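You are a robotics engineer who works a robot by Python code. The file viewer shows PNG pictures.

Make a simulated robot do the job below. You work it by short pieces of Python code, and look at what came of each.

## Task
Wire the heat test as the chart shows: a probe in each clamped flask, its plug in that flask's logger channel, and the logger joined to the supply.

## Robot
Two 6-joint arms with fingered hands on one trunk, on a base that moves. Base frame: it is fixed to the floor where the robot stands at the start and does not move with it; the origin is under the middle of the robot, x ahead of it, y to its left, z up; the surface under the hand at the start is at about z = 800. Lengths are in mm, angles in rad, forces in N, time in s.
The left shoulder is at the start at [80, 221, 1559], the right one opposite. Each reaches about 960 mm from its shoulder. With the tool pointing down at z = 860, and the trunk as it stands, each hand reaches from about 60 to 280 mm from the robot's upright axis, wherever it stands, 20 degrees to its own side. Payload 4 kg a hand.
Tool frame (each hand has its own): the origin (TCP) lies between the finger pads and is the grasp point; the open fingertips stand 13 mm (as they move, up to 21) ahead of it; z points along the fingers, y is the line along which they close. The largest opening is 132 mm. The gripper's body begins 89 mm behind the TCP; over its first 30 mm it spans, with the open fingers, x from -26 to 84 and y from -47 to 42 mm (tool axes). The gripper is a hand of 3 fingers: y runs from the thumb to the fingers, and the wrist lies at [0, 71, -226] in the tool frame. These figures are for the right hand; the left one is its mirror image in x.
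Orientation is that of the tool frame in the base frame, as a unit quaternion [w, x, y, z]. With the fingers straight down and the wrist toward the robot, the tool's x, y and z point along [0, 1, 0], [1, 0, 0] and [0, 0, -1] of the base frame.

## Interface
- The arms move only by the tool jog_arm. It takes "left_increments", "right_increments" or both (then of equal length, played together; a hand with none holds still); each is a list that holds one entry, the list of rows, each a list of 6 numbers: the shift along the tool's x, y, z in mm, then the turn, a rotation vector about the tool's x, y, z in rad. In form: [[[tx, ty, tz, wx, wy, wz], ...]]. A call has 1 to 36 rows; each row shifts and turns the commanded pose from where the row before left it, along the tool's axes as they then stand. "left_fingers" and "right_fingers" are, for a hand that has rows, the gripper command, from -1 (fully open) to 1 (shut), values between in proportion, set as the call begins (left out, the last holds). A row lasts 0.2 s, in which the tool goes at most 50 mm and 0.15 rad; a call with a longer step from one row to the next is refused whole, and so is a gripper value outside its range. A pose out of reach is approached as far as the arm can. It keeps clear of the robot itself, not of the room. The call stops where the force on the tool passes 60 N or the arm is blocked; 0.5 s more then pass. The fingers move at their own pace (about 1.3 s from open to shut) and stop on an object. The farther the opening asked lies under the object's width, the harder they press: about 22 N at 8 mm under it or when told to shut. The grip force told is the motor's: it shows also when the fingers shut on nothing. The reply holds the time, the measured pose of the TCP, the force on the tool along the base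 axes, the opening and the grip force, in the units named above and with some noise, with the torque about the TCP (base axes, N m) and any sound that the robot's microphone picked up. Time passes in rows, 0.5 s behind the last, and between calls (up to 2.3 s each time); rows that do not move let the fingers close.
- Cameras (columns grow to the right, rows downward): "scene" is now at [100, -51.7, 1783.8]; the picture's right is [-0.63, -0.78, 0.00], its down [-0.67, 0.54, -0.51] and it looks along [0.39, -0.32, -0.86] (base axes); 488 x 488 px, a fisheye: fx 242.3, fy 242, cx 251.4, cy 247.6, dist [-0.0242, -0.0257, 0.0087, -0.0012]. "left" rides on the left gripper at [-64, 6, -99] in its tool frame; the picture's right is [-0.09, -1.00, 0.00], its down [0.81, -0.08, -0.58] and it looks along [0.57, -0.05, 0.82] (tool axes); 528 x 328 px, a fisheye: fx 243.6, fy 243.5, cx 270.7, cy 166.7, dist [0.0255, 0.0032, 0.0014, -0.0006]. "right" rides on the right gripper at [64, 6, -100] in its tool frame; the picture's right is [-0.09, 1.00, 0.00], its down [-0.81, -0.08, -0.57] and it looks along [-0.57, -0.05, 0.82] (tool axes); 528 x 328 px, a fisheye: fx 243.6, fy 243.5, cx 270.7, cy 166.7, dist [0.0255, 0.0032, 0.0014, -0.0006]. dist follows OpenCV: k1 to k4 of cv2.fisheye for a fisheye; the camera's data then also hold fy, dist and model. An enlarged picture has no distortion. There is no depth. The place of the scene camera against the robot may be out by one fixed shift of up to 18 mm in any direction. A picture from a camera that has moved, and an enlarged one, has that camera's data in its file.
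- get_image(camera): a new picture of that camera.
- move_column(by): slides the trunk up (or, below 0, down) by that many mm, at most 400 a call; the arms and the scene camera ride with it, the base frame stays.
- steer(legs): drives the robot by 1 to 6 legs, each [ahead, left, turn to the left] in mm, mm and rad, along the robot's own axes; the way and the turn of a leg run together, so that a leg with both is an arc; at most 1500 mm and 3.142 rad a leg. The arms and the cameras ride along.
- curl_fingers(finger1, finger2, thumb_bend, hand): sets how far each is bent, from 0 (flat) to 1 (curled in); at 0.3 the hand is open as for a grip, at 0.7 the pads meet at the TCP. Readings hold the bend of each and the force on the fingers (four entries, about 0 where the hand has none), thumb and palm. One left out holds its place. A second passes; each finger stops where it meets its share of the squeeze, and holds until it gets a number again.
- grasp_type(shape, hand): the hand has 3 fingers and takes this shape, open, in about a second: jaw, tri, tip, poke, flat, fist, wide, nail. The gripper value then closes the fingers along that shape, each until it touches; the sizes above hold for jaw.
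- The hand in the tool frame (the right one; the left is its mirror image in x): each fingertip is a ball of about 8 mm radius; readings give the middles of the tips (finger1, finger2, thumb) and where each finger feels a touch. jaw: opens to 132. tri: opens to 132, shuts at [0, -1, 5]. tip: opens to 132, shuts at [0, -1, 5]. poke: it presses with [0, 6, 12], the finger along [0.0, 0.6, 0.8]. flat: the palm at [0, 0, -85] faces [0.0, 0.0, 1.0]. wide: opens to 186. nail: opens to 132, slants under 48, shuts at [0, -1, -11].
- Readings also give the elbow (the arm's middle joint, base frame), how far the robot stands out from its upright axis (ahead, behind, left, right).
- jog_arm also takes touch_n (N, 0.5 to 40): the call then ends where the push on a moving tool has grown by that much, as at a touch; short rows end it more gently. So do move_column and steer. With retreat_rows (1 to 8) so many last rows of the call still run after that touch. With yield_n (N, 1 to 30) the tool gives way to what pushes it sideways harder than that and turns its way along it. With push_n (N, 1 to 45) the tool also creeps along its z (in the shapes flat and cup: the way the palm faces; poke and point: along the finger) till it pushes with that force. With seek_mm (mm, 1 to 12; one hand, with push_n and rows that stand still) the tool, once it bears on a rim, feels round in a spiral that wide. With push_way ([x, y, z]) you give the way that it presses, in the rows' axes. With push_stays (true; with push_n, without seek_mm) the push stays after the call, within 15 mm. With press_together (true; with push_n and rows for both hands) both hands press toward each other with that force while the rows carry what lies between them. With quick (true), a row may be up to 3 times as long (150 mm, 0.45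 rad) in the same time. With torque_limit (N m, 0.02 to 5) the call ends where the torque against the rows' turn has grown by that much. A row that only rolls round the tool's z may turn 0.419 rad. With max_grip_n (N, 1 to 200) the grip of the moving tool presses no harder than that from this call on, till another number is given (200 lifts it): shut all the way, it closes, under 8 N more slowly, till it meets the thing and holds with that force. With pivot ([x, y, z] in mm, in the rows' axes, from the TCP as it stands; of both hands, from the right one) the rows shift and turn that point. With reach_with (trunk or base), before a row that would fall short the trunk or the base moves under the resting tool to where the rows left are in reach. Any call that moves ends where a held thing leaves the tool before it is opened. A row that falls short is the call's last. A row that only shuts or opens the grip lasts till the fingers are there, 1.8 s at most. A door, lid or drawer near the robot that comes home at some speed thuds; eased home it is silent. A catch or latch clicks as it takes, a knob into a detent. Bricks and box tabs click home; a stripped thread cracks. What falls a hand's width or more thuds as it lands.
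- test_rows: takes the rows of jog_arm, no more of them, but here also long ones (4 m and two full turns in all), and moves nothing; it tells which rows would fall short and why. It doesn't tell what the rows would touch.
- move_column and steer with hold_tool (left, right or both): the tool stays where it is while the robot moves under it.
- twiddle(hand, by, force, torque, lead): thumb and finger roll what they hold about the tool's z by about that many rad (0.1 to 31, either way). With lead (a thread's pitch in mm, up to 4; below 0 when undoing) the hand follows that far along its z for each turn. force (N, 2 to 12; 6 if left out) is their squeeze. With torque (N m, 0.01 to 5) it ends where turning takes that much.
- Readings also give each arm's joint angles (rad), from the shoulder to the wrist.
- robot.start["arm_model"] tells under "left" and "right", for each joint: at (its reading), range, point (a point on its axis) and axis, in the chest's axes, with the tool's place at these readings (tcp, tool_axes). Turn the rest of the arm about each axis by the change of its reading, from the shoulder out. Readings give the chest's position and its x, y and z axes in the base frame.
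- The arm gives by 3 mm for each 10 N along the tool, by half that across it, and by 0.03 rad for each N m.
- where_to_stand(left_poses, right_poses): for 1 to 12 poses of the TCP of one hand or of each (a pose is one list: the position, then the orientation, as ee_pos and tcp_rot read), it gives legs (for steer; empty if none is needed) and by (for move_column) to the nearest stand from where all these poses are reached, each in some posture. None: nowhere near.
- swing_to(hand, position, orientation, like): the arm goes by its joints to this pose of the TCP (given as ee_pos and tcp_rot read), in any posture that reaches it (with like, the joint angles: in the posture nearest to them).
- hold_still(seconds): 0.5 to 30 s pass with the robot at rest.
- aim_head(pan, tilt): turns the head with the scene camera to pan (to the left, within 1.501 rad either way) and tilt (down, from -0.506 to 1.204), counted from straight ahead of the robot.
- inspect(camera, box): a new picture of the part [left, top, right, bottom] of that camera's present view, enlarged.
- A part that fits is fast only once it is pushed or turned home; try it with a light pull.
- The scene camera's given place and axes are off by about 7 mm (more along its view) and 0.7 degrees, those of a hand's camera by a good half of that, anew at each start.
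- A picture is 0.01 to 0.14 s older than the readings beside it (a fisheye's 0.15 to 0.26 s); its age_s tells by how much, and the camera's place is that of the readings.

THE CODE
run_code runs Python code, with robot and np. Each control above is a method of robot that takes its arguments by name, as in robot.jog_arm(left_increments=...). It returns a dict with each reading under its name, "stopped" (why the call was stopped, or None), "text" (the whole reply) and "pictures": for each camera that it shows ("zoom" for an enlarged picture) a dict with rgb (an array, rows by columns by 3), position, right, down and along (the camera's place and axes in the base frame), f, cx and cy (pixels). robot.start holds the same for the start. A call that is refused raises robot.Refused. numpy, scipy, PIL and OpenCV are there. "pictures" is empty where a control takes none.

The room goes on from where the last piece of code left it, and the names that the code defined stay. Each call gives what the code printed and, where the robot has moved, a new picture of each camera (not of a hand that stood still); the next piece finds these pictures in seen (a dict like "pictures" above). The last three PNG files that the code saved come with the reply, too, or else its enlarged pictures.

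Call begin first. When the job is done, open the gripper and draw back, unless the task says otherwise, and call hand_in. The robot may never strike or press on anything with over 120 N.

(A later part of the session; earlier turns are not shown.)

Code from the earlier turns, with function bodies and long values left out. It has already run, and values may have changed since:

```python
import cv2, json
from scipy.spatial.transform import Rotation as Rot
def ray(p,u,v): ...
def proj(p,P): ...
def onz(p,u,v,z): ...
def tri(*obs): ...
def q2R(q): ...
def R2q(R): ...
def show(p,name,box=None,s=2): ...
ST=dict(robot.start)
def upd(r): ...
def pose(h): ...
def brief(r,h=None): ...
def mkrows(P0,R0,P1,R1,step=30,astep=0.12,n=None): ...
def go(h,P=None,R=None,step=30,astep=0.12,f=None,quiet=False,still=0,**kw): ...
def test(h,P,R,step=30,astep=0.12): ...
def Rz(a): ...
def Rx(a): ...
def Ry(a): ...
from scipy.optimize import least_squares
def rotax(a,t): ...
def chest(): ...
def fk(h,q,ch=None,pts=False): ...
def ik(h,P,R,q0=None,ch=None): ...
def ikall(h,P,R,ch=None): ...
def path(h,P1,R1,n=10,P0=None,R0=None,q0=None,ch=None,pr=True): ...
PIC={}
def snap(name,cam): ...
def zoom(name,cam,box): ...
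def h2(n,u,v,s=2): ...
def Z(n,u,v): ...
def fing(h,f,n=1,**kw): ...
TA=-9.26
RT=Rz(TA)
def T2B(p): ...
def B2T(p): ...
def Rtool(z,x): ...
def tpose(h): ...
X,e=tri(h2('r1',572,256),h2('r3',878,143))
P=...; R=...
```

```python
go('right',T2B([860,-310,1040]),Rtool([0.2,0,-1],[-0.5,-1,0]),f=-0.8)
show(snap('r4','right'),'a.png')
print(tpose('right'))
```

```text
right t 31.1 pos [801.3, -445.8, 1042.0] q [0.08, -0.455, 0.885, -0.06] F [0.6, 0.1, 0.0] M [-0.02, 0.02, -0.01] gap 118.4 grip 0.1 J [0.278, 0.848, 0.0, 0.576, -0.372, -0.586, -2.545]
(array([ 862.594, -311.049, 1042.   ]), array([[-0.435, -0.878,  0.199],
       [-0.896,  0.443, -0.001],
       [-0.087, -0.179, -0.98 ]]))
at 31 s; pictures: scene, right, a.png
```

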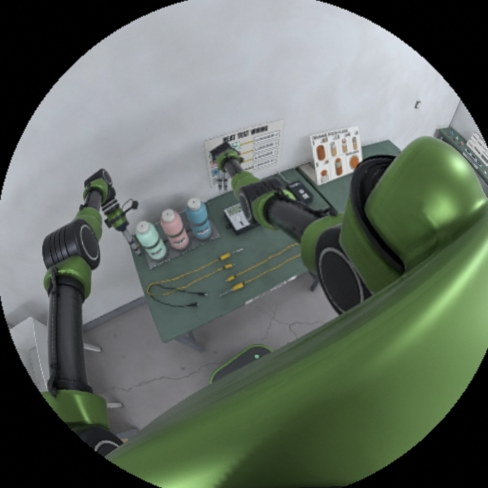

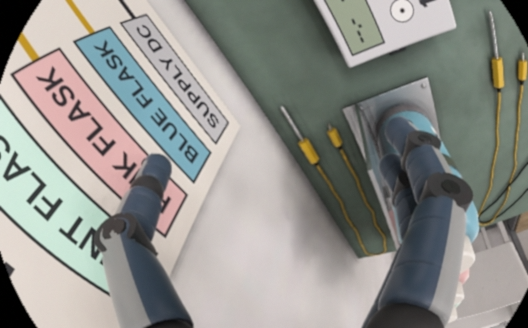

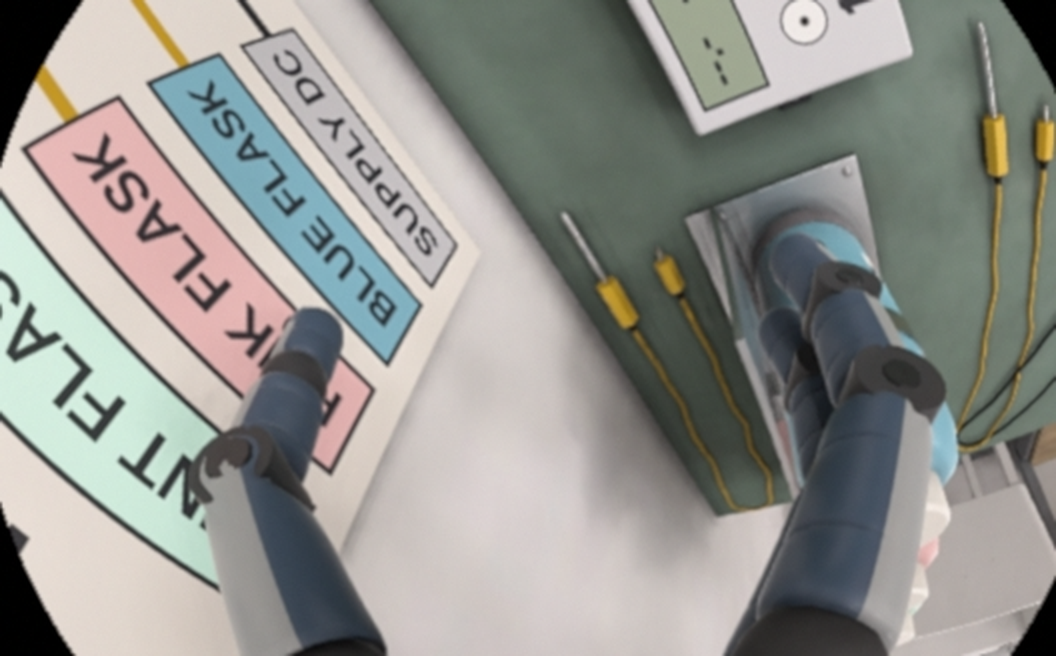

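```python
zoom('r4a','right',[270,90,380,200])
zoom('r4b','right',[300,150,420,270])
```

```text
at 31 s; pictures: 046_zoom.png, 047_zoom.png
```

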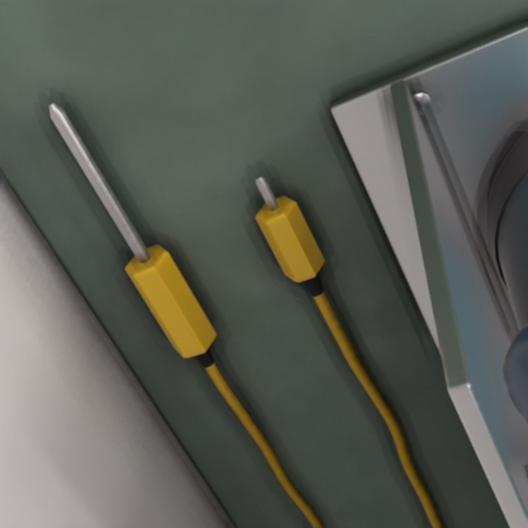

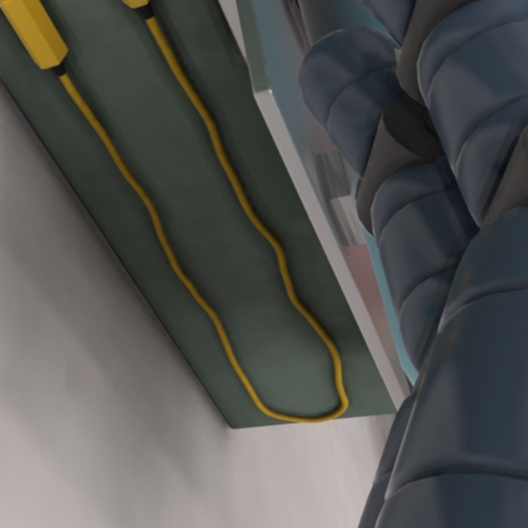

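```python
def onT(n,u,v,z):return B2T(onz(PIC[n],u,v,z))
for k,(u,v,z) in dict(tip=(53,106,807),hf=(146,257,807),hb=(202,347,807),relief=(209,366,805),hl=(125,266,807),hr=(167,249,807),ptip=(260,180,807),pf=(276,208,807),pb=(309,274,807),prel=(318,294,806),pl=(255,217,807),pr=(296,203,807),platec=(333,106,803),backb1=(391,85,803),backb2=(407,80,803)).items():
    print(k,onT('r4a',u,v,z))
print(tri(Z('r4a',53,106),h2('r1',512,429),Z('r2z',82,272))[0]@RT, tri(Z('r4a',260,180),Z('r2z',216,208))[0]@RT)
# back plate top: ray meets v=-200
for uv in[(449,387),(469,383)]:
    o,d=ray(PIC['r4a'],*uv);o=B2T(o);d=B2T(d);print(o+d*(-200-o[1])/d[1])
for uv in [(63,75),(140,195),(215,320),(265,410),(310,420),(345,405),(280,255),(231,428),(393,413)]:print(onT('r4b',*uv,802))
```

```text
tip [ 930.632 -245.407  807.   ]
hf [ 930.417 -177.529  807.   ]
hb [ 930.069 -130.65   807.   ]
relief [ 932.466 -119.281  805.   ]
hl [ 939.274 -177.24   807.   ]
hr [ 921.941 -177.42   807.   ]
ptip [ 881.05  -189.277  807.   ]
pf [ 880.586 -176.694  807.   ]
pb [ 880.913 -146.026  807.   ]
prel [ 881.564 -135.666  806.   ]
pl [ 888.418 -176.414  807.   ]
pr [ 873.807 -175.634  807.   ]
platec [ 850.45  -202.155  803.   ]
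backb1 [ 832.11  -200.907  803.   ]
backb2 [ 827.282 -200.317  803.   ]
[ 931.231 -246.853  810.969] [ 878.821 -196.49   817.875]
[ 833.884 -200.     946.19 ]
[ 829.755 -200.     946.738]
[ 933.07  -116.856  802.   ]
[931.333 -21.167 802.   ]
[931.993 102.435 802.   ]
[935.066 212.592 802.   ]
[911.001 232.074 802.   ]
[885.224 218.269 802.   ]
[878.581  52.987 802.   ]
[964.147 230.869 802.   ]
[859.855 234.987 802.   ]
at 31 s; pictures: none, as the robot has not moved
```

```python
from scipy import ndimage as ndi
SOCK=dict(ch1=T2B([739,-311.5,851]),ch2=T2B([740,-366,850]),ch3=T2B([739,-421.5,850]),dc=T2B([739.5,-493,849]),sup=T2B([740,-698,845]))
CAL={'right':[],'left':[]}
def zoomat(cam,p,X,half=22):
    c=proj(p,X);H,W=p['rgb'].shape[:2]
    if not(half<c[0]<W-half and half<c[1]<H-half):return None
    b=[int(c[0]-half),int(c[1]-half),int(c[0]+half),int(c[1]+half)]
    try: return robot.inspect(camera=cam,box=b)['pictures']['zoom']
    except robot.Refused as e: print(e);return None
def finddot(z,X):
    g=z['rgb'].astype(float).mean(2);c=proj(z,X);d=np.linalg.norm(X-z['position']);mm=z['f']/((X-z['position'])@z['along'])
    gs=ndi.gaussian_filter(g,1.0);hi=np.percentile(gs,90);lab,n=ndi.label(gs<0.55*hi);best=None
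    for i in range(1,n+1):
        m=lab==i;a=m.sum()/mm**2
        if not 3<a<60:continue
        ring=ndi.binary_dilation(m,iterations=int(4*mm))&~ndi.binary_dilation(m,iterations=max(2,int(1.2*mm)))
        if np.percentile(gs[ring],3)<0.7*hi:continue
        yy,xx=np.nonzero(m);cov=np.cov(xx,yy);ev=np.linalg.eigvalsh(cov)
        if m.sum()/(4*np.pi*np.sqrt(ev[0]*ev[1]))<0.95:continue
        cc=np.array([xx.mean(),yy.mean()]);dd=np.linalg.norm(cc-c)/mm
        if dd<18 and(best is None or dd<best[1]):best=(cc,dd,4*np.sqrt(ev[1])/mm)
    return best
def collect(cam,names,tg=SOCK,half=22):
    p=snap('t',cam);got=[]
    for k in names:
        z=zoomat(cam,p,tg[k],half)
        if z is None:continue
        b=finddot(z,tg[k])
        if b is not None:
            CAL[cam].append((k,{a:v for a,v in z.items() if a!='rgb'},b[0]));got.append((k,round(b[1],1),round(b[2],1)))
    print(got)
def lookpose(target,dist,z,x,h='right'):
    R=Rtool(z,x);s=1 if h=='right' else -1
    c=np.array([64*s,6,-100.]);d=np.array([-0.52*s,-0.06,0.85])
    return T2B(target)-R@(c+d*dist),R
collect('right',['ch1','ch2'])
views=[([740,-430,850],260,[0.1,0,-1],[-1,-1,0]),([740,-430,850],230,[0,0,-1],[-1,0,0]),([740,-430,850],300,[0.4,0,-1],[-1,0,0]),([740,-480,850],330,[0,0.3,-1],[-1,0.7,0]),([740,-480,850],260,[0.2,0.2,-1],[-1,1.5,0])]
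q=None;P0,R0=pose('right')
for v in views:
    P,R=lookpose(*v);q,w,m=path('right',P,R,P0=P0,R0=R0,q0=q,pr=False);print(B2T(P),q,round(w,1),round(m,2));P0,R0=P,R
```

```text
[]
[ 671.217 -473.7    964.725] [ 0.584  0.43   0.     1.105 -0.277 -0.804 -2.639] 0.0 0.36
[ 684.4 -422.2  945.5] [ 0.411  0.685  0.     0.635 -0.726 -1.219 -1.596] 0.0 0.49
[ 597.015 -418.     959.746] [ 0.502  0.113  0.     1.506 -0.609 -1.106 -1.637] 0.0 0.76
[ 658.314 -463.493 1043.4  ] [ 0.589  0.828  0.     0.686 -0.432 -1.725 -1.487] 0.0 0.28
[ 684.127 -439.561  972.66 ] [ 0.551  0.962  0.     0.212 -0.329 -1.464 -0.919] 0.2 0.18
at 31 s; pictures: none, as the robot has not moved
```

```python
go('right',T2B([800,-380,1040]),f=-1,quiet=True)
for v in views:
    P,R=lookpose(*v);r=go('right',P,R,quiet=True,still=2);print(B2T(r['right_ee_pos']),r['stopped'])
    collect('right',list(SOCK))
```

```text
[ 668.881 -473.943  963.5  ] None
[('ch1', np.float64(2.7), np.float64(4.7)), ('ch2', np.float64(2.7), np.float64(4.7)), ('ch3', np.float64(2.4), np.float64(4.7)), ('dc', np.float64(3.0), np.float64(7.0))]
[ 681.245 -422.382  945.2  ] None
[('ch1', np.float64(3.3), np.float64(5.2)), ('ch2', np.float64(2.2), np.float64(4.9)), ('ch3', np.float64(2.1), np.float64(4.7)), ('dc', np.float64(0.9), np.float64(6.9)), ('sup', np.float64(2.6), np.float64(8.6))]
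[ 597.913 -417.123  960.5  ] None
[('ch1', np.float64(5.4), np.float64(4.9)), ('ch2', np.float64(5.3), np.float64(4.8)), ('ch3', np.float64(5.4), np.float64(4.6)), ('dc', np.float64(5.4), np.float64(6.8)), ('sup', np.float64(7.4), np.float64(7.6))]
[ 657.016 -463.314 1042.4  ] None
[('ch1', np.float64(5.8), np.float64(5.2)), ('ch2', np.float64(4.8), np.float64(5.0)), ('ch3', np.float64(4.8), np.float64(4.8)), ('dc', np.float64(3.4), np.float64(6.7))]
[ 687.332 -439.83   970.8  ] None
[('ch2', np.float64(7.8), np.float64(5.4)), ('ch3', np.float64(7.7), np.float64(4.8)), ('dc', np.float64(6.3), np.float64(6.6))]
at 42 s; pictures: scene, right, 080_zoom.png, 081_zoom.png, 082_zoom.png
```

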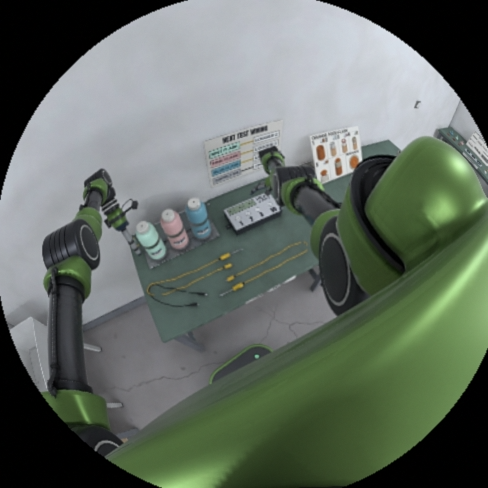

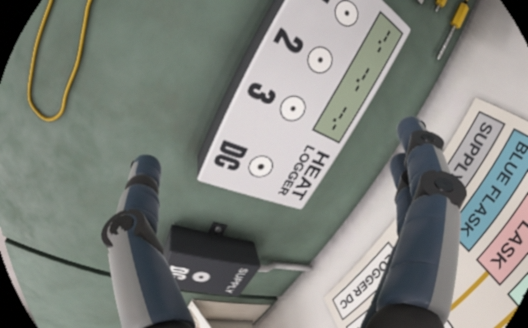

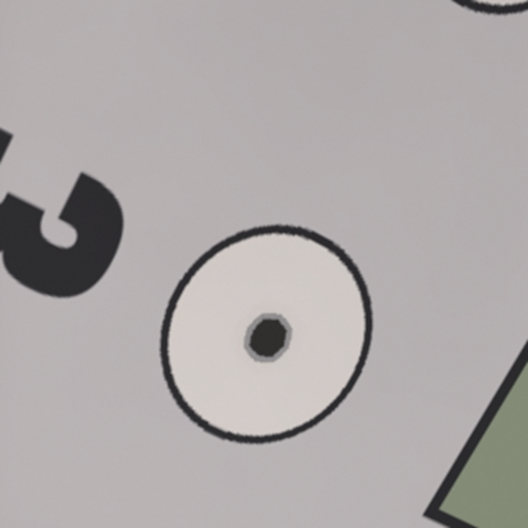

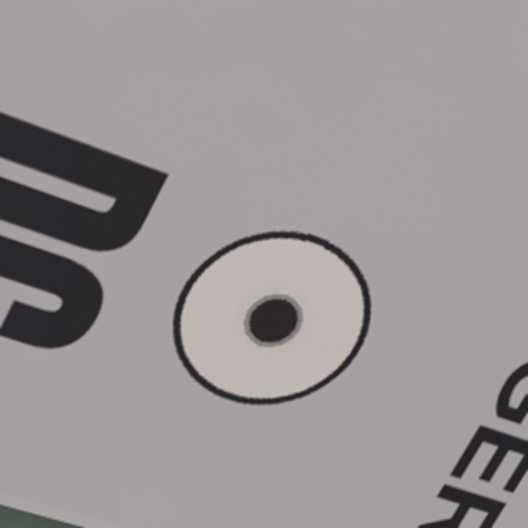

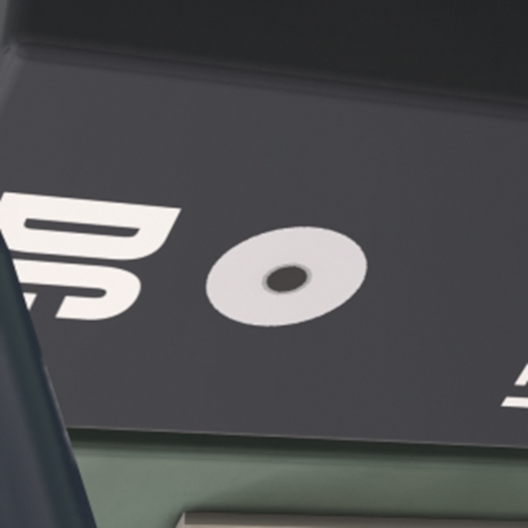

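```python
DELTA={'right':np.zeros(6),'left':np.zeros(6)}
def corr(p,d):
    C=np.array([p['right'],p['down'],p['along']]).T
    C2=C@Rot.from_rotvec(d[3:]).as_matrix();q=dict(p)
    q['position']=np.array(p['position'])+C@d[:3];q['right'],q['down'],q['along']=C2.T;return q
def bundle(cams,init,fixed={}):
    names=sorted({k for c in cams for k,_,_ in CAL[c]}-set(fixed))
    x0=np.r_[np.concatenate([DELTA[c] for c in cams]),np.concatenate([init[k] for k in names]) if names else []]
    nc=6*len(cams)
    def res(x):
        o=[];X=dict(fixed);X.update({k:x[nc+3*i:nc+3+3*i] for i,k in enumerate(names)})
        for j,c in enumerate(cams):
            d=x[6*j:6*j+6]
            for k,z,uv in CAL[c]:
                zz=corr(z,d);a,b=ray(zz,*uv);e=X[k]-a;e=e-b*(e@b);o+=list(e/0.3)
        for j in range(len(cams)):o+=list(x[6*j:6*j+3]/4)+list(x[6*j+3:6*j+6]/0.007)
        return np.array(o)
    s=least_squares(res,x0,loss='soft_l1');cov=np.linalg.inv(s.jac.T@s.jac);sd=np.sqrt(np.diag(cov))
    for j,c in enumerate(cams):
        DELTA[c]=s.x[6*j:6*j+6];print(c,'delta',DELTA[c][:3],np.degrees(DELTA[c][3:]),'sd',sd[6*j:6*j+3],np.degrees(sd[6*j+3:6*j+6]))
    out={}
    for i,k in enumerate(names):out[k]=s.x[nc+3*i:nc+3+3*i];print(k,B2T(out[k]),sd[nc+3*i:nc+3+3*i])
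    print('res',np.round(np.linalg.norm(s.fun[:-nc].reshape(-1,3),axis=1)*0.3,2))
    return out
SOCK.update(bundle(['right'],SOCK))
```

```text
right delta [  0.356   0.119 -12.868] [ 0.017 -0.589 -1.533] sd [0.68  0.753 2.219] [0.125 0.143 0.396]
ch1 [ 734.961 -311.894  856.023] [0.938 1.222 0.791]
ch2 [ 735.081 -368.369  857.138] [0.625 0.765 0.695]
ch3 [ 735.364 -424.615  858.012] [0.419 0.409 0.722]
dc [ 735.634 -496.05   859.286] [0.429 0.428 0.952]
sup [ 733.68  -696.385  865.434] [1.568 2.445 1.508]
res [0.1  0.14 0.24 0.66 0.05 0.38 0.51 0.45 0.22 0.64 0.17 0.15 0.32 0.22 0.24 0.1  0.05 0.16 0.2  0.43 0.28]
at 42 s; pictures: none, as the robot has not moved
```

```python
for k in SOCK: SOCK[k][2]=853
views=[([740,-560,850],330,[0.0,0.1,-1],[-0.6,1,0]),([740,-600,850],300,[0.0,-0.2,-1],[-1,0.5,0]),([740,-600,850],400,[0.3,-0.3,-1],[-1,0,0]),([740,-620,850],230,[0.2,-0.2,-1],[-1,-0.3,0]),([740,-560,850],280,[0.7,-0.1,-1],[-1,-0.3,0]),([740,-400,850],380,[0.3,-0.2,-1],[-1,-0.8,0]),([740,-370,850],200,[0.1,-0.1,-1],[-1,-0.3,0]),([740,-400,850],300,[-0.25,0,-1],[-1,-0.5,0])]
q=None;P0,R0=pose('right')
for v in views:
    P,R=lookpose(*v);q,w,m=path('right',P,R,P0=P0,R0=R0,q0=q,pr=False);print(B2T(P),q,round(w,1),round(m,2),fk('right',q,pts=True)[2][-2]@RT);P0,R0=P,R
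```

```text
[ 696.255 -479.183 1039.482] [ 0.547  1.068  0.     0.212 -0.462 -1.667 -0.906] 20.2 0.18 [ 728.924 -454.589 1276.128]
[ 662.677 -519.322  991.934] [ 0.505  1.03   0.     0.035 -0.932 -1.294 -1.042] 18.2 0.0 [ 699.704 -413.964 1198.862]
[ 535.319 -527.905 1027.674] [ 0.517  0.95   0.     0.035 -1.209 -1.275 -1.204] 142.2 0.0 [ 668.045 -410.482 1150.046]
[ 667.134 -611.875  933.048] [ 0.706  0.918  0.     0.035 -1.372 -0.503 -1.254] 130.3 0.0 [ 608.404 -504.145 1131.75 ]
[ 595.079 -570.444  918.614] [ 0.861  0.717  0.     0.035 -2.862 -0.393  0.405] 72.6 0.0 [ 482.274 -514.371 1025.004]
[ 566.158 -432.14  1041.328] [ 0.753  1.033  0.     0.035 -2.862  0.708  0.017] 200.5 0.0 [ 631.065 -552.261 1200.525]
[ 693.224 -369.149  915.934] [ 0.59   0.847  0.     0.035 -2.862  0.216  0.439] 191.1 0.0 [ 610.588 -431.546 1091.523]
[ 692.924 -431.481 1021.539] [ 0.678  1.072  0.     0.035 -2.862  0.729  0.213] 134.4 0.0 [ 667.37  -519.071 1224.972]
at 42 s; pictures: none, as the robot has not moved
```

```python
_ik=ik
def ik(h,P,R,q0=None,ch=None):
    if q0 is None:q0=ST[h+'_joint angles']
    a=_ik(h,P,R,q0,ch)
    if a[1]>0.5 and a[0][3]<0.3:
        q=np.array(q0,float);q[1]-=0.4;q[3]=1.0;b=_ik(h,P,R,q,ch)
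        if b[1]<a[1]-0.1:return b
    return a
q=None;P0,R0=pose('right')
for v in views:
    P,R=lookpose(*v);q,w,m=path('right',P,R,P0=P0,R0=R0,q0=q,pr=False);print(B2T(P),q,round(w,1),round(m,2),fk('right',q,pts=True)[2][-2]@RT);P0,R0=P,R
print(ST['chest position'])
```

```text
[ 696.255 -479.183 1039.482] [ 0.547  1.068  0.     0.212 -0.462 -1.667 -0.906] 20.2 0.18 [ 728.924 -454.589 1276.128]
[ 662.677 -519.322  991.934] [ 0.506  0.794  0.     0.526 -0.89  -1.436 -1.244] 18.2 0.14 [ 693.809 -412.785 1200.688]
[ 535.319 -527.905 1027.674] [ 0.655  0.071  0.     1.692 -0.792 -1.083 -1.87 ] 0.0 0.55 [ 473.043 -397.832 1215.019]
[ 667.134 -611.875  933.048] [ 0.708  0.696  0.     0.495 -1.011 -0.584 -1.675] 0.0 0.46 [ 604.004 -502.695 1133.023]
[ 595.079 -570.444  918.614] [ 0.866  0.201  0.     1.137 -0.418 -0.248 -2.092] 0.0 0.61 [ 446.686 -487.043 1082.687]
[ 566.158 -432.14  1041.328] [ 0.527 -0.02   0.     1.842 -0.488 -0.893 -2.472] 0.0 0.53 [ 460.744 -337.41  1230.569]
[ 693.224 -369.149  915.934] [ 0.3    0.522  0.     0.798 -0.847 -1.037 -1.635] 0.0 0.62 [ 650.722 -279.559 1130.557]
[ 692.924 -431.481 1021.539] [ 0.427  0.76   0.     0.733 -0.586 -1.256 -2.272] 0.0 0.7 [ 716.238 -368.568 1248.245]
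[5.9, -1.0, 1558.7]
at 42 s; pictures: none, as the robot has not moved
```

```python
VLOG=[]
for v in views[1:]:
    P,R=lookpose(*v);r=go('right',P,R,quiet=True);r=upd(robot.hold_still(seconds=1.0));print(B2T(r['right_ee_pos']),r['stopped'],r['chest position'])
    collect('right',list(SOCK))
    p=PIC['t'];P,R=pose('right');print('   cam in tool',R.T@(p['position']-P),R.T@p['along'],R.T@p['right'])
DELTA['right']=np.zeros(6)
SOCK.update(bundle(['right'],SOCK))
```

```text
[ 662.77  -519.115  994.4  ] None [5.6, -0.8, 1558.7]
[('ch1', np.float64(9.5), np.float64(7.9)), ('ch2', np.float64(7.4), np.float64(6.7)), ('ch3', np.float64(5.8), np.float64(5.8)), ('dc', np.float64(4.7), np.float64(7.1)), ('sup', np.float64(4.9), np.float64(6.2))]
   cam in tool [ 64.785   4.254 -99.631] [-0.573 -0.053  0.818] [-0.094  0.996 -0.001]
[ 535.146 -528.677 1026.5  ] None [4.9, -2.3, 1559.9]
[('ch3', np.float64(4.0), np.float64(5.1)), ('dc', np.float64(4.7), np.float64(6.8)), ('sup', np.float64(6.1), np.float64(5.7))]
   cam in tool [ 64.656   4.97  -98.623] [-0.573 -0.055  0.818] [-0.091  0.996  0.003]
[ 667.894 -613.927  931.6  ] None [5.2, -3.4, 1558.8]
[('ch1', np.float64(5.7), np.float64(6.8)), ('ch2', np.float64(4.5), np.float64(6.1)), ('sup', np.float64(4.8), np.float64(6.9))]
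   cam in tool [ 66.38    5.083 -99.308] [-0.573 -0.053  0.818] [-0.092  0.996  0.   ]
[ 593.533 -567.994  921.2  ] None [5.2, -1.9, 1558.9]
[('ch3', np.float64(2.9), np.float64(4.6))]
   cam in tool [ 65.456   4.83  -97.753] [-0.572 -0.053  0.819] [-0.094  0.996 -0.001]
[ 566.64  -432.252 1041.3  ] None [4.9, -2.0, 1558.7]
[('ch1', np.float64(1.6), np.float64(4.6)), ('ch2', np.float64(3.0), np.float64(4.6)), ('ch3', np.float64(4.7), np.float64(4.7)), ('dc', np.float64(6.9), np.float64(6.9)), ('sup', np.float64(9.8), np.float64(7.5))]
   cam in tool [ 64.729   5.761 -99.268] [-0.573 -0.052  0.818] [-0.092  0.996 -0.001]
[ 693.696 -369.489  914.6  ] None [6.3, -1.2, 1558.9]
[('ch1', np.float64(6.3), np.float64(4.8)), ('ch2', np.float64(5.9), np.float64(4.7)), ('ch3', np.float64(6.1), np.float64(4.9)), ('dc', np.float64(7.3), np.float64(7.6))]
   cam in tool [  64.673    5.077 -100.701] [-0.573 -0.053  0.818] [-0.094  0.996 -0.001]
[ 691.129 -430.801 1021.8  ] None [6.5, -1.6, 1558.9]
[('ch1', np.float64(3.3), np.float64(4.6)), ('ch2', np.float64(3.4), np.float64(4.6)), ('ch3', np.float64(4.3), np.float64(4.7)), ('dc', np.float64(6.1), np.float64(7.0)), ('sup', np.float64(10.0), np.float64(8.3))]
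   cam in tool [ 65.025   5.141 -98.935] [-0.57  -0.056  0.82 ] [-0.095  0.996  0.002]
right delta [-0.146 -3.598 -5.548] [-0.4   -0.808 -0.119] sd [0.366 0.354 0.387] [0.06  0.07  0.045]
ch1 [ 737.621 -315.589  855.725] [0.4   0.304 0.483]
ch2 [ 736.86  -370.612  855.731] [0.305 0.227 0.466]
ch3 [ 736.532 -425.828  855.215] [0.309 0.173 0.465]
dc [ 735.127 -496.039  855.873] [0.28  0.238 0.451]
sup [ 732.222 -696.576  856.163] [0.352 0.443 0.484]
res [0.36 0.38 0.26 0.41 1.08 1.18 1.47 1.6  2.4  0.26 0.26 0.44 0.42 0.9  0.34 0.28 0.2  0.33 0.16 0.25 0.05 0.36 0.34 0.47 0.36 0.19 0.6  0.51 0.37 0.46 0.34
 0.2  1.1  0.28 0.25 0.35 0.42 0.61 1.5  1.13 0.78 0.63 0.61 0.55 0.47 0.32 0.71]
at 63 s; pictures: scene, right, 136_zoom.png, 137_zoom.png, 138_zoom.png
```

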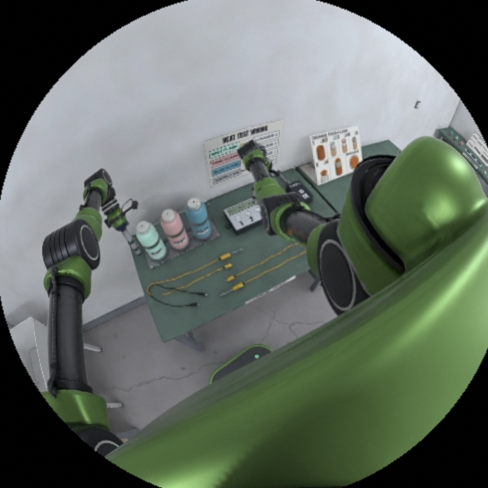

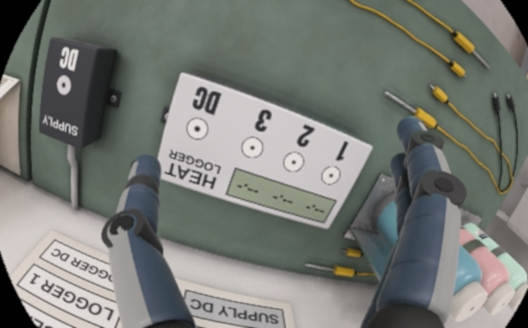

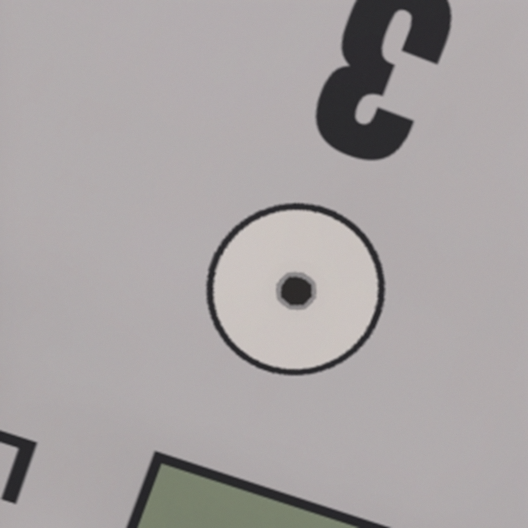

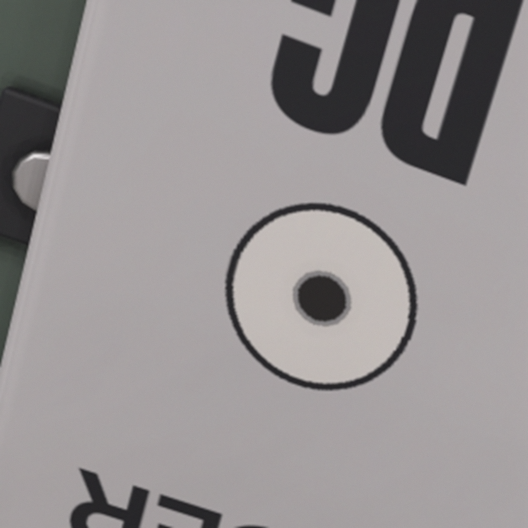

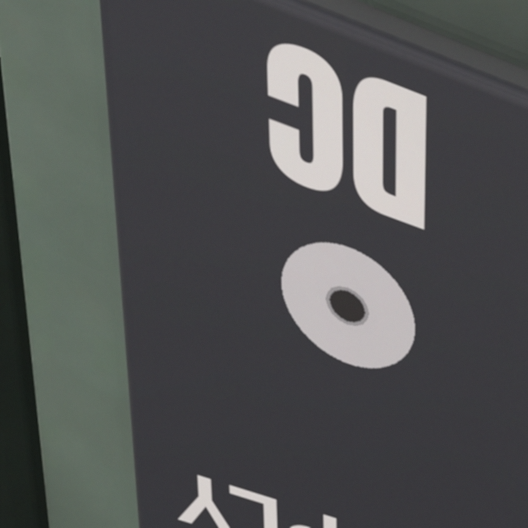

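```python
TA=-10.03;RT=Rz(TA)
print({k:B2T(v) for k,v in SOCK.items()})
def C(n,cam='right'):return corr(PIC[n],DELTA[cam])
P=np.array([520,-200,1250.]);x=np.array([100,-52,1784.])-P;x/=np.linalg.norm(x)
for zz in([0.5,1,0],[1,1,0],[1,0.4,0]):
    z=np.array(zz,float);z-=x*(z@x);z/=np.linalg.norm(z);R=np.array([x,np.cross(z,x),z]).T
    print(z,path('right',P,R,pr=False),ikall('right',P,R))
```

```text
{'ch1': array([ 741.795, -305.648,  855.725]), 'ch2': array([ 741.774, -360.676,  855.731]), 'ch3': array([ 742.188, -415.892,  855.215]), 'dc': array([ 741.726, -486.115,  855.873]), 'sup': array([ 741.517, -686.673,  856.163])}
[0.4   0.914 0.061] (array([ 0.459,  0.073,  0.   ,  1.808,  1.367, -2.007, -0.486]), 85.47595207020181, 2.0816681711721685e-17) []
[0.562 0.797 0.221] (array([ 0.505,  0.051,  0.   ,  1.785,  1.46 , -2.007, -0.476]), 69.75659089512428, 4.440892098500626e-16) []
[0.727 0.541 0.422] (array([ 0.488, -0.117,  0.   ,  1.819,  1.601, -1.7  , -0.562]), 50.69890213522298, 4.440892098500626e-16) [(array([ 0.488, -0.117,  0.   ,  1.819, -1.54 ,  1.7  ,  2.58 ]), 0.30695327967587227), (array([ 0.488, -0.117,  0.   ,  1.819,  1.601, -1.7  , -0.562]), 0.3069794249276552)]
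at 63 s; pictures: none, as the robot has not moved
```

```python
def chat(bx=None,by=None,z=None,hd=None):
    c,Cm=chest();b=ST['robot x, y, heading']
    bx=b[0] if bx is None else bx;by=b[1] if by is None else by;hd=b[2] if hd is None else hd
    D=Rot.from_euler('z',hd-b[2]).as_matrix();c2=D@(c-np.array([b[0],b[1],0]))+np.array([bx,by,0])
    if z is not None:c2[2]=z
    return c2,D@Cm
for P,z in [([620,-280,1200],[1,0,0.5]),([620,-280,1200],[1,0,0]),([620,-280,1250],[1,-0.2,0.6])]:
    R=Rtool(z,[0,0,1]);print(P,z,path('right',T2B(P),R,pr=False),ikall('right',T2B(P),R))
```

```text
[620, -280, 1200] [1, 0, 0.5] (array([ 0.017, -0.257,  0.   ,  1.834, -2.862, -0.259, -1.93 ]), 138.3417467957992, 4.440892098500626e-16) [(array([ 0.63 , -0.099,  0.   ,  1.538, -1.16 ,  1.282,  2.572]), 0.42951580464074146), (array([ 0.63 , -0.1  ,  0.   ,  1.538,  1.982, -1.282, -0.569]), 0.7254642608531925)]
[620, -280, 1200] [1, 0, 0] (array([ 0.663, -0.182,  0.   ,  1.912, -1.636,  1.191, -2.97 ]), 11.055329888512258, 4.440892098500626e-16) [(array([ 0.663, -0.182,  0.   ,  1.912, -1.636,  1.191, -2.97 ]), 0.03217827646547322), (array([ 0.663, -0.182,  0.   ,  1.913,  1.506, -1.191,  0.172]), 0.6529890954558013)]
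[620, -280, 1250] [1, -0.2, 0.6] (array([ 0.048, -0.236,  0.   ,  1.897, -2.862, -0.238, -2.009]), 104.70549475335683, 4.440892098500626e-16) [(array([ 0.521, -0.165,  0.   ,  1.71 , -1.069,  0.992,  2.464]), 0.5375229781784556), (array([ 0.521, -0.165,  0.   ,  1.71 ,  2.073, -0.992, -0.677]), 0.7896433470473694)]
at 63 s; pictures: none, as the robot has not moved
```

```python
def rows_through(h,WP):
    P0,R0=pose(h);rows=[]
    for P,R in WP:
        rows+=mkrows(P0,R0,P,R,step=45,astep=0.14);P0,R0=np.array(P,float),R
    return rows
def play(h,rows,f=None,quiet=False,**kw):
    for i in range(0,len(rows),36):
        a={h+'_increments':[rows[i:i+36]]}
        if f is not None:a[h+'_fingers']=f
        r=upd(robot.jog_arm(**a,**kw))
        if r['stopped'] or 'out of reach' in r['text']:
            print([l for l in r['text'].split('\n') if 'reach' in l or 'stop' in l]);break
    if not quiet:brief(r,h);print('   T',B2T(r[h+'_ee_pos']))
    return r
def qway(h,P1,R1,like,lift=0,pr=True,n=None):
    q0=np.array(ST[h+'_joint angles']);q1,e,m=ik(h,P1,R1,like);assert e<1,(q1,e)
    P0,R0=pose(h);e0=P0-fk(h,q0)[0]
    if n is None:n=int(np.ceil(max(np.abs(q1-q0).max()/0.1,np.linalg.norm(P1-P0)/30)))+1
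    WP=[]
    for i in range(1,n+1):
        s=i/n;p,r,pts=fk(h,q0+(q1-q0)*s,pts=True);p=p+e0*(1-s)+np.array([0,0,lift*np.sin(np.pi*s)]);WP.append((p,r))
        if pr and(i%max(1,n//6)==0 or i==n):print('  ',i,'tcp',B2T(p).round(),'wrist',B2T(pts[-2]).round(),'z',(RT.T@r[:,2]).round(2))
    WP[-1]=(np.array(P1,float),R1)
    return WP
R=Rtool([1,0,0.5],[0,0,1]);P=T2B([620,-280,1200])
WP=qway('right',P,R,[0.63,-0.1,0,1.5,1.98,-1.28,-0.57])
print(robot.test_rows(right_increments=[rows_through('right',WP)[:36]])['text'],len(rows_through('right',WP)))
```

```text
4 tcp [ 700. -335.  979.] wrist [ 678. -367. 1215.] z [ 0.01  0.42 -0.91]
   8 tcp [ 707. -261.  983.] wrist [ 637. -372. 1183.] z [ 0.27  0.71 -0.65]
   12 tcp [ 710. -216. 1021.] wrist [ 594. -374. 1155.] z [ 0.52  0.8  -0.29]
   16 tcp [ 704. -203. 1075.] wrist [ 548. -372. 1133.] z [0.71 0.7  0.06]
   20 tcp [ 685. -218. 1129.] wrist [ 501. -367. 1116.] z [0.83 0.47 0.31]
   24 tcp [ 652. -251. 1174.] wrist [ 454. -359. 1104.] z [0.88 0.19 0.43]
   27 tcp [ 620. -280. 1200.] wrist [ 418. -351. 1099.] z [ 0.89 -0.    0.45]
every row is in reach
right fingertips at the last pose, as now bent (base frame): [[549.0, -456.0, 1214.0], [560.0, -458.0, 1192.0], [579.0, -310.0, 1202.0]] 27
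at 63 s; pictures: scene
```

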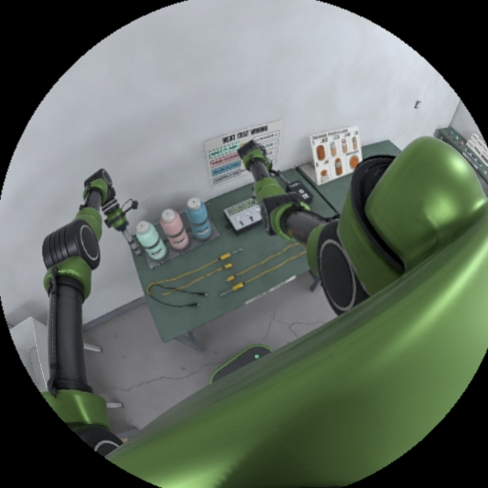

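```python
go('right',T2B([560,-440,1060]),f=0.5,quiet=True)
R=Rtool([1,0,0.5],[0,0,1]);P=T2B([590,-300,1220])
WP=qway('right',P,R,[0.63,-0.1,0,1.5,1.98,-1.28,-0.57])
r=play('right',rows_through('right',WP))
```

```text
4 tcp [ 587. -352. 1024.] wrist [ 554. -383. 1258.] z [ 0.03  0.41 -0.91]
   8 tcp [ 608. -273. 1035.] wrist [ 526. -386. 1228.] z [ 0.28  0.72 -0.63]
   12 tcp [ 622. -223. 1080.] wrist [ 497. -386. 1200.] z [ 0.51  0.83 -0.24]
   16 tcp [ 626. -213. 1137.] wrist [ 467. -385. 1174.] z [0.69 0.71 0.15]
   20 tcp [ 620. -236. 1186.] wrist [ 436. -381. 1151.] z [0.81 0.44 0.39]
   24 tcp [ 602. -277. 1214.] wrist [ 404. -375. 1129.] z [0.87 0.13 0.47]
   26 tcp [ 590. -300. 1220.] wrist [ 388. -371. 1119.] z [ 0.89 -0.    0.45]
right t 73.9 pos [525.8, -398.6, 1219.4] q [0.077, 0.523, -0.045, 0.847] F [0.0, -0.2, -0.2] M [-0.02, 0.03, -0.02] gap 32.6 grip 0.1 J [0.737, -0.166, 0.0, 1.663, 1.95, -1.358, -0.478]
   T [ 587.186 -300.933 1219.4  ]
at 74 s; pictures: scene, right
```

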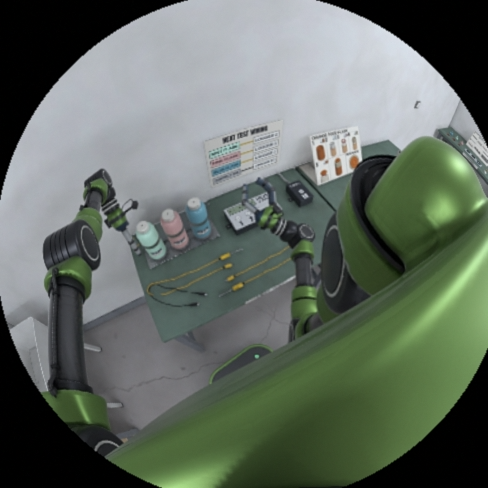

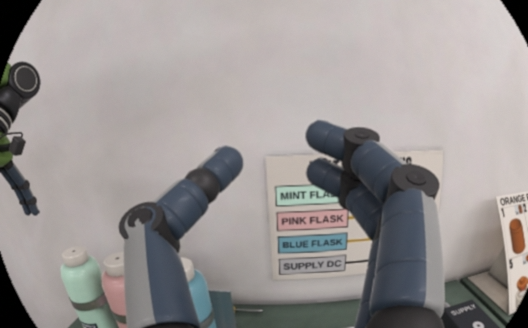

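```python
def rectify(p,O,ex,ey,rx,ry,s=2.0,grid=20):
    xs=np.arange(rx[0],rx[1],1/s);ys=np.arange(ry[1],ry[0],-1/s);X,Y=np.meshgrid(xs,ys)
    Pw=np.array(O)[None,None]+X[...,None]*np.array(ex)+Y[...,None]*np.array(ey)-p['position']
    x,y,z=Pw@p['right'],Pw@p['down'],Pw@p['along']
    if p.get('model')=='fisheye':
        r=np.hypot(x,y)+1e-9;t=np.arctan2(r,z);k=p['dist'];td=t*(1+k[0]*t**2+k[1]*t**4+k[2]*t**6+k[3]*t**8)
        u=p['cx']+p['f']*td*x/r;v=p['cy']+p['fy']*td*y/r
    else:u=p['cx']+p['f']*x/z;v=p['cy']+p['f']*y/z
    im=cv2.remap(p['rgb'],u.astype(np.float32),v.astype(np.float32),cv2.INTER_CUBIC)
    if grid:
        ov=im.copy()
        for g in np.arange(np.ceil(rx[0]/grid)*grid,rx[1],grid):
            c=int(round((g-rx[0])*s));cv2.line(ov,(c,0),(c,im.shape[0]),(255,0,0),1)
        for g in np.arange(np.ceil(ry[0]/grid)*grid,ry[1],grid):
            c=int(round((ry[1]-g)*s));cv2.line(ov,(0,c),(im.shape[1],c),(255,0,0),1)
        im=cv2.addWeighted(ov,0.35,im,0.65,0)
        for g in np.arange(np.ceil(rx[0]/grid)*grid,rx[1],grid):cv2.putText(im,str(int(g)),(int((g-rx[0])*s)+1,10),0,0.33,(255,255,255),1)
        for g in np.arange(np.ceil(ry[0]/grid)*grid,ry[1],grid):cv2.putText(im,str(int(g)),(0,int((ry[1]-g)*s)-1),0,0.33,(255,255,255),1)
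    return im
P,R=pose('right')
z=zoom('t','scene',[228,165,328,265]);a=rectify(z,P,R[:,1],R[:,2],(-120,160),(-300,40),s=2.2)
ims=[]
def handim():
    P,R=pose('right');z=zoom('t','scene',[228,165,309,246]);return rectify(z,P,R[:,1],R[:,2],(-100,100),(-140,40),s=2.2)
r=fing('right',0.85);print(r['right_fingertips'],r['right_bend']);ims.append(handim())
for sh in('poke','fist','flat'):
    r=upd(robot.grasp_type(shape=sh,hand='right'));r=upd(robot.hold_still(seconds=0.5));print(sh,r['right_fingertips'],r['right_bend']);ims.append(handim())
show(a,'a.png',s=1);show(np.vstack([np.hstack(ims[:2]),np.hstack(ims[2:])]),'b.png',s=1)
```

```text
[[11.8, 10.9, 3.7], [-11.9, 11.4, 3.3], [0.1, -10.6, 3.0]] [0.69, 0.69, 0.67]
poke [[12.4, 15.0, -21.2], [-11.3, 14.3, -21.1], [-0.2, 26.6, -14.2]] [0.75, 0.75, 0.75]
fist [[12.0, -34.2, -75.3], [-12.0, -35.2, -75.2], [0.0, -2.1, 6.4]] [1.0, 1.0, 0.7]
flat [[12.1, -27.7, -2.9], [-11.7, -27.5, -0.9], [0.5, 20.9, 1.6]] [0.83, 0.82, 0.01]
at 81 s; pictures: scene, right, a.png, b.png
```

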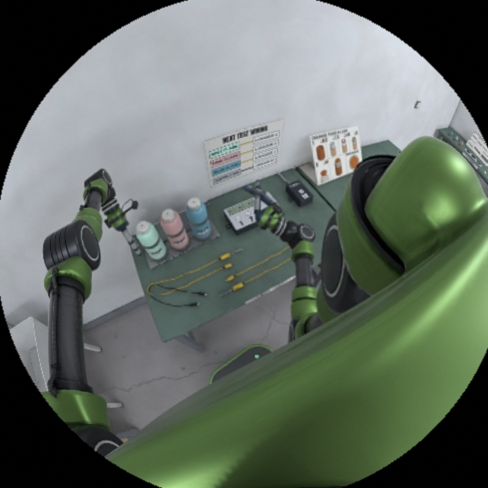

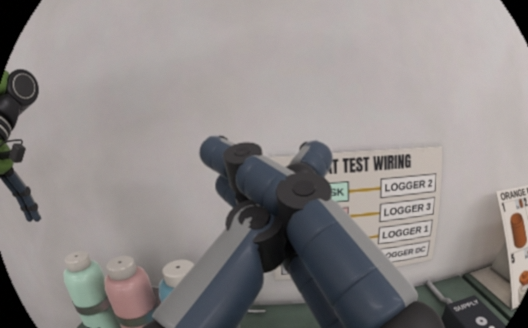

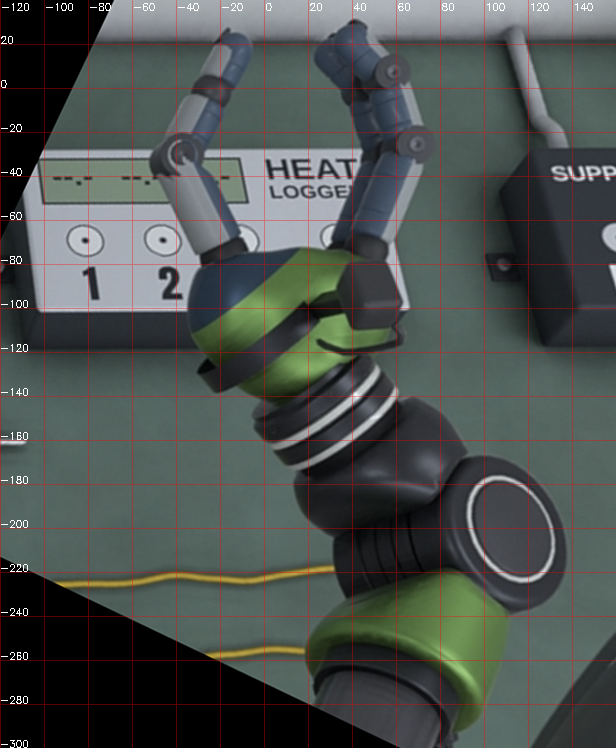

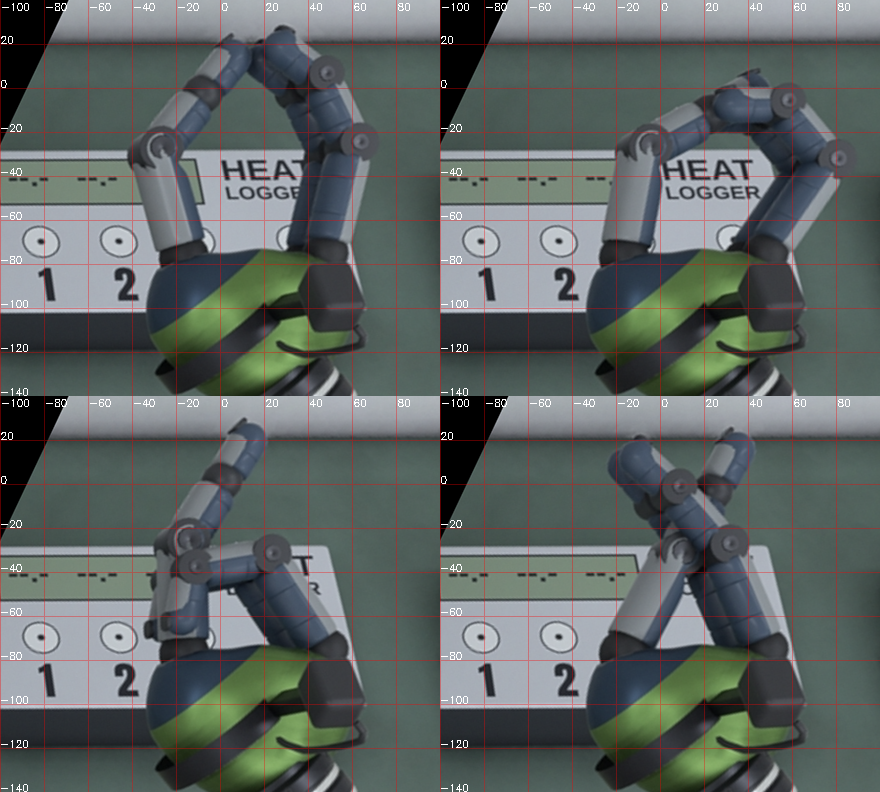

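```python
r=upd(robot.grasp_type(shape='jaw',hand='right'));r=fing('right',-1,n=3);print(r['right_fingertips'],r['right_bend'],r['right_finger forces'])
def RH(h,yaw,pitch,roll=0):
    z=Rz(yaw)@np.array([np.cos(np.radians(pitch)),0,-np.sin(np.radians(pitch))]);s=1 if h=='right' else -1
    up=Rz(yaw)@np.array([np.sin(np.radians(pitch)),0,np.cos(np.radians(pitch))])
    return Rtool(z,s*up)@Rz(roll)
def lookR(h,target,dist,R):
    s=1 if h=='right' else -1
    return T2B(target)-R@(np.array([64*s,6,-100.])+np.array([-0.52*s,-0.06,0.85])*dist)
print(tpose('left'),ST['left_joint angles'])
P=T2B([600,260,1180]);R=RH('left',-20,20)
print(ikall('left',P,R))
print(path('left',T2B([667,260,1135]),pose('left')[1],pr=False))
```

```text
[[12.2, -19.0, -0.6], [-11.8, -19.2, -0.8], [0.5, 22.2, -0.3]] [0.8, 0.8, 0.7] [0.0, 0.0, 0.0, 0.0, 0.1, 0.0]
(array([ 664.555,  150.441, 1135.9  ]), array([[-0.174,  0.985, -0.002],
       [ 0.985,  0.174,  0.001],
       [ 0.001, -0.001, -1.   ]])) [-0.274, 1.243, 0.0, 0.112, 0.194, -2.023, 0.298]
[(array([ 0.237,  0.119,  0.   ,  1.754, -1.848,  1.574, -2.598]), 0.4040896419662081), (array([ 0.237,  0.119,  0.   ,  1.754,  1.294, -1.575,  0.544]), 0.43246483150122916)]
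(array([-0.116,  1.26 ,  0.   ,  0.07 ,  0.082, -2.007,  0.125]), 4.548829759101055, 4.440892098500626e-16)
at 83 s; pictures: scene, right
```

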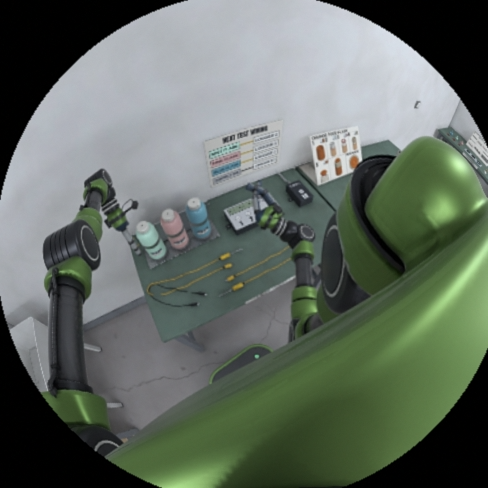

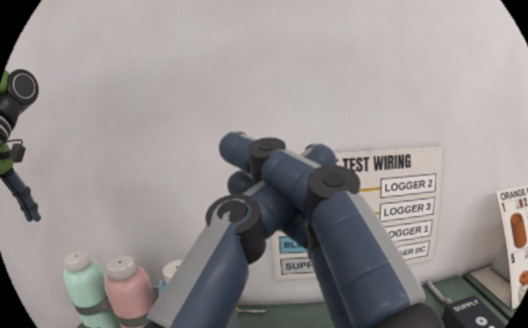

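```python
def curl(h,f1=None,f2=None,t=None,n=1):
    a={}
    if f1 is not None:a['finger1']=f1
    if f2 is not None:a['finger2']=f2
    if t is not None:a['thumb_bend']=t
    for i in range(n):r=upd(robot.curl_fingers(hand=h,**a))
    print(a,r[h+'_fingertips'],r[h+'_bend'],r[h+'_finger forces']);return r
curl('right',1,1);curl('right',1,1)
curl('right',t=0.3);curl('right',t=0.3)
```

```text
{'finger1': 1, 'finger2': 1} [[12.1, -29.3, -14.8], [-12.2, -29.3, -15.2], [0.1, 17.4, 0.1]] [0.88, 0.88, 0.7] [0.0, 0.0, 0.0, 0.0, 0.1, 0.0]
{'finger1': 1, 'finger2': 1} [[12.4, -29.5, -16.7], [-11.9, -29.1, -16.3], [0.0, 18.8, -0.2]] [0.89, 0.89, 0.7] [0.0, 0.1, 0.0, 0.0, 0.1, 0.0]
{'thumb_bend': 0.3} [[11.5, -25.8, -22.6], [-12.5, -25.8, -22.1], [0.4, 25.5, -2.4]] [0.91, 0.91, 0.7] [0.1, 0.0, 0.0, 0.1, 0.0, 0.0]
{'thumb_bend': 0.3} [[12.2, -23.9, -27.2], [-12.3, -24.1, -28.0], [0.5, 26.7, -4.0]] [0.92, 0.93, 0.7] [0.1, 0.1, 0.0, 0.1, 0.1, 0.0]
at 91 s; pictures: scene, right
```

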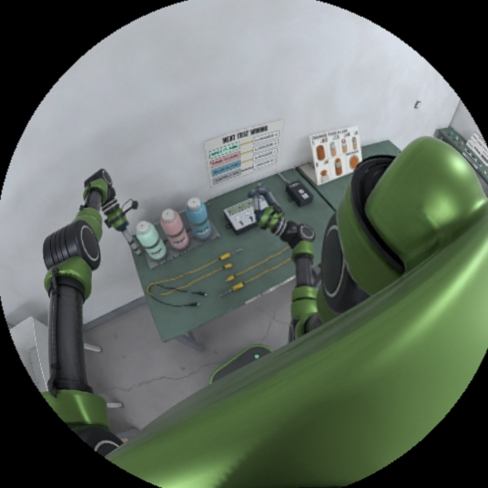

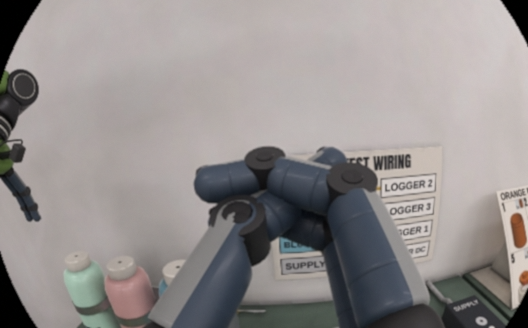

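```python
r=upd(robot.grasp_type(shape='fist',hand='right'));print(r['right_fingertips'],r['right_bend'])
for i in range(3):
    r=upd(robot.hold_still(seconds=1));print(r['right_fingertips'],r['right_bend'])
```

```text
[[11.3, -37.2, -74.9], [-11.5, -37.2, -77.8], [-0.3, 13.4, 2.2]] [1.0, 1.0, 0.7]
[[11.3, -37.2, -74.9], [-12.2, -34.8, -77.7], [0.8, 16.0, 0.1]] [1.0, 1.0, 0.7]
[[11.3, -37.2, -74.9], [-12.2, -34.8, -77.7], [0.8, 16.0, 0.1]] [1.0, 1.0, 0.7]
[[11.3, -37.2, -74.9], [-12.2, -34.8, -77.7], [0.8, 16.0, 0.1]] [1.0, 1.0, 0.7]
at 95 s; pictures: scene, right
```

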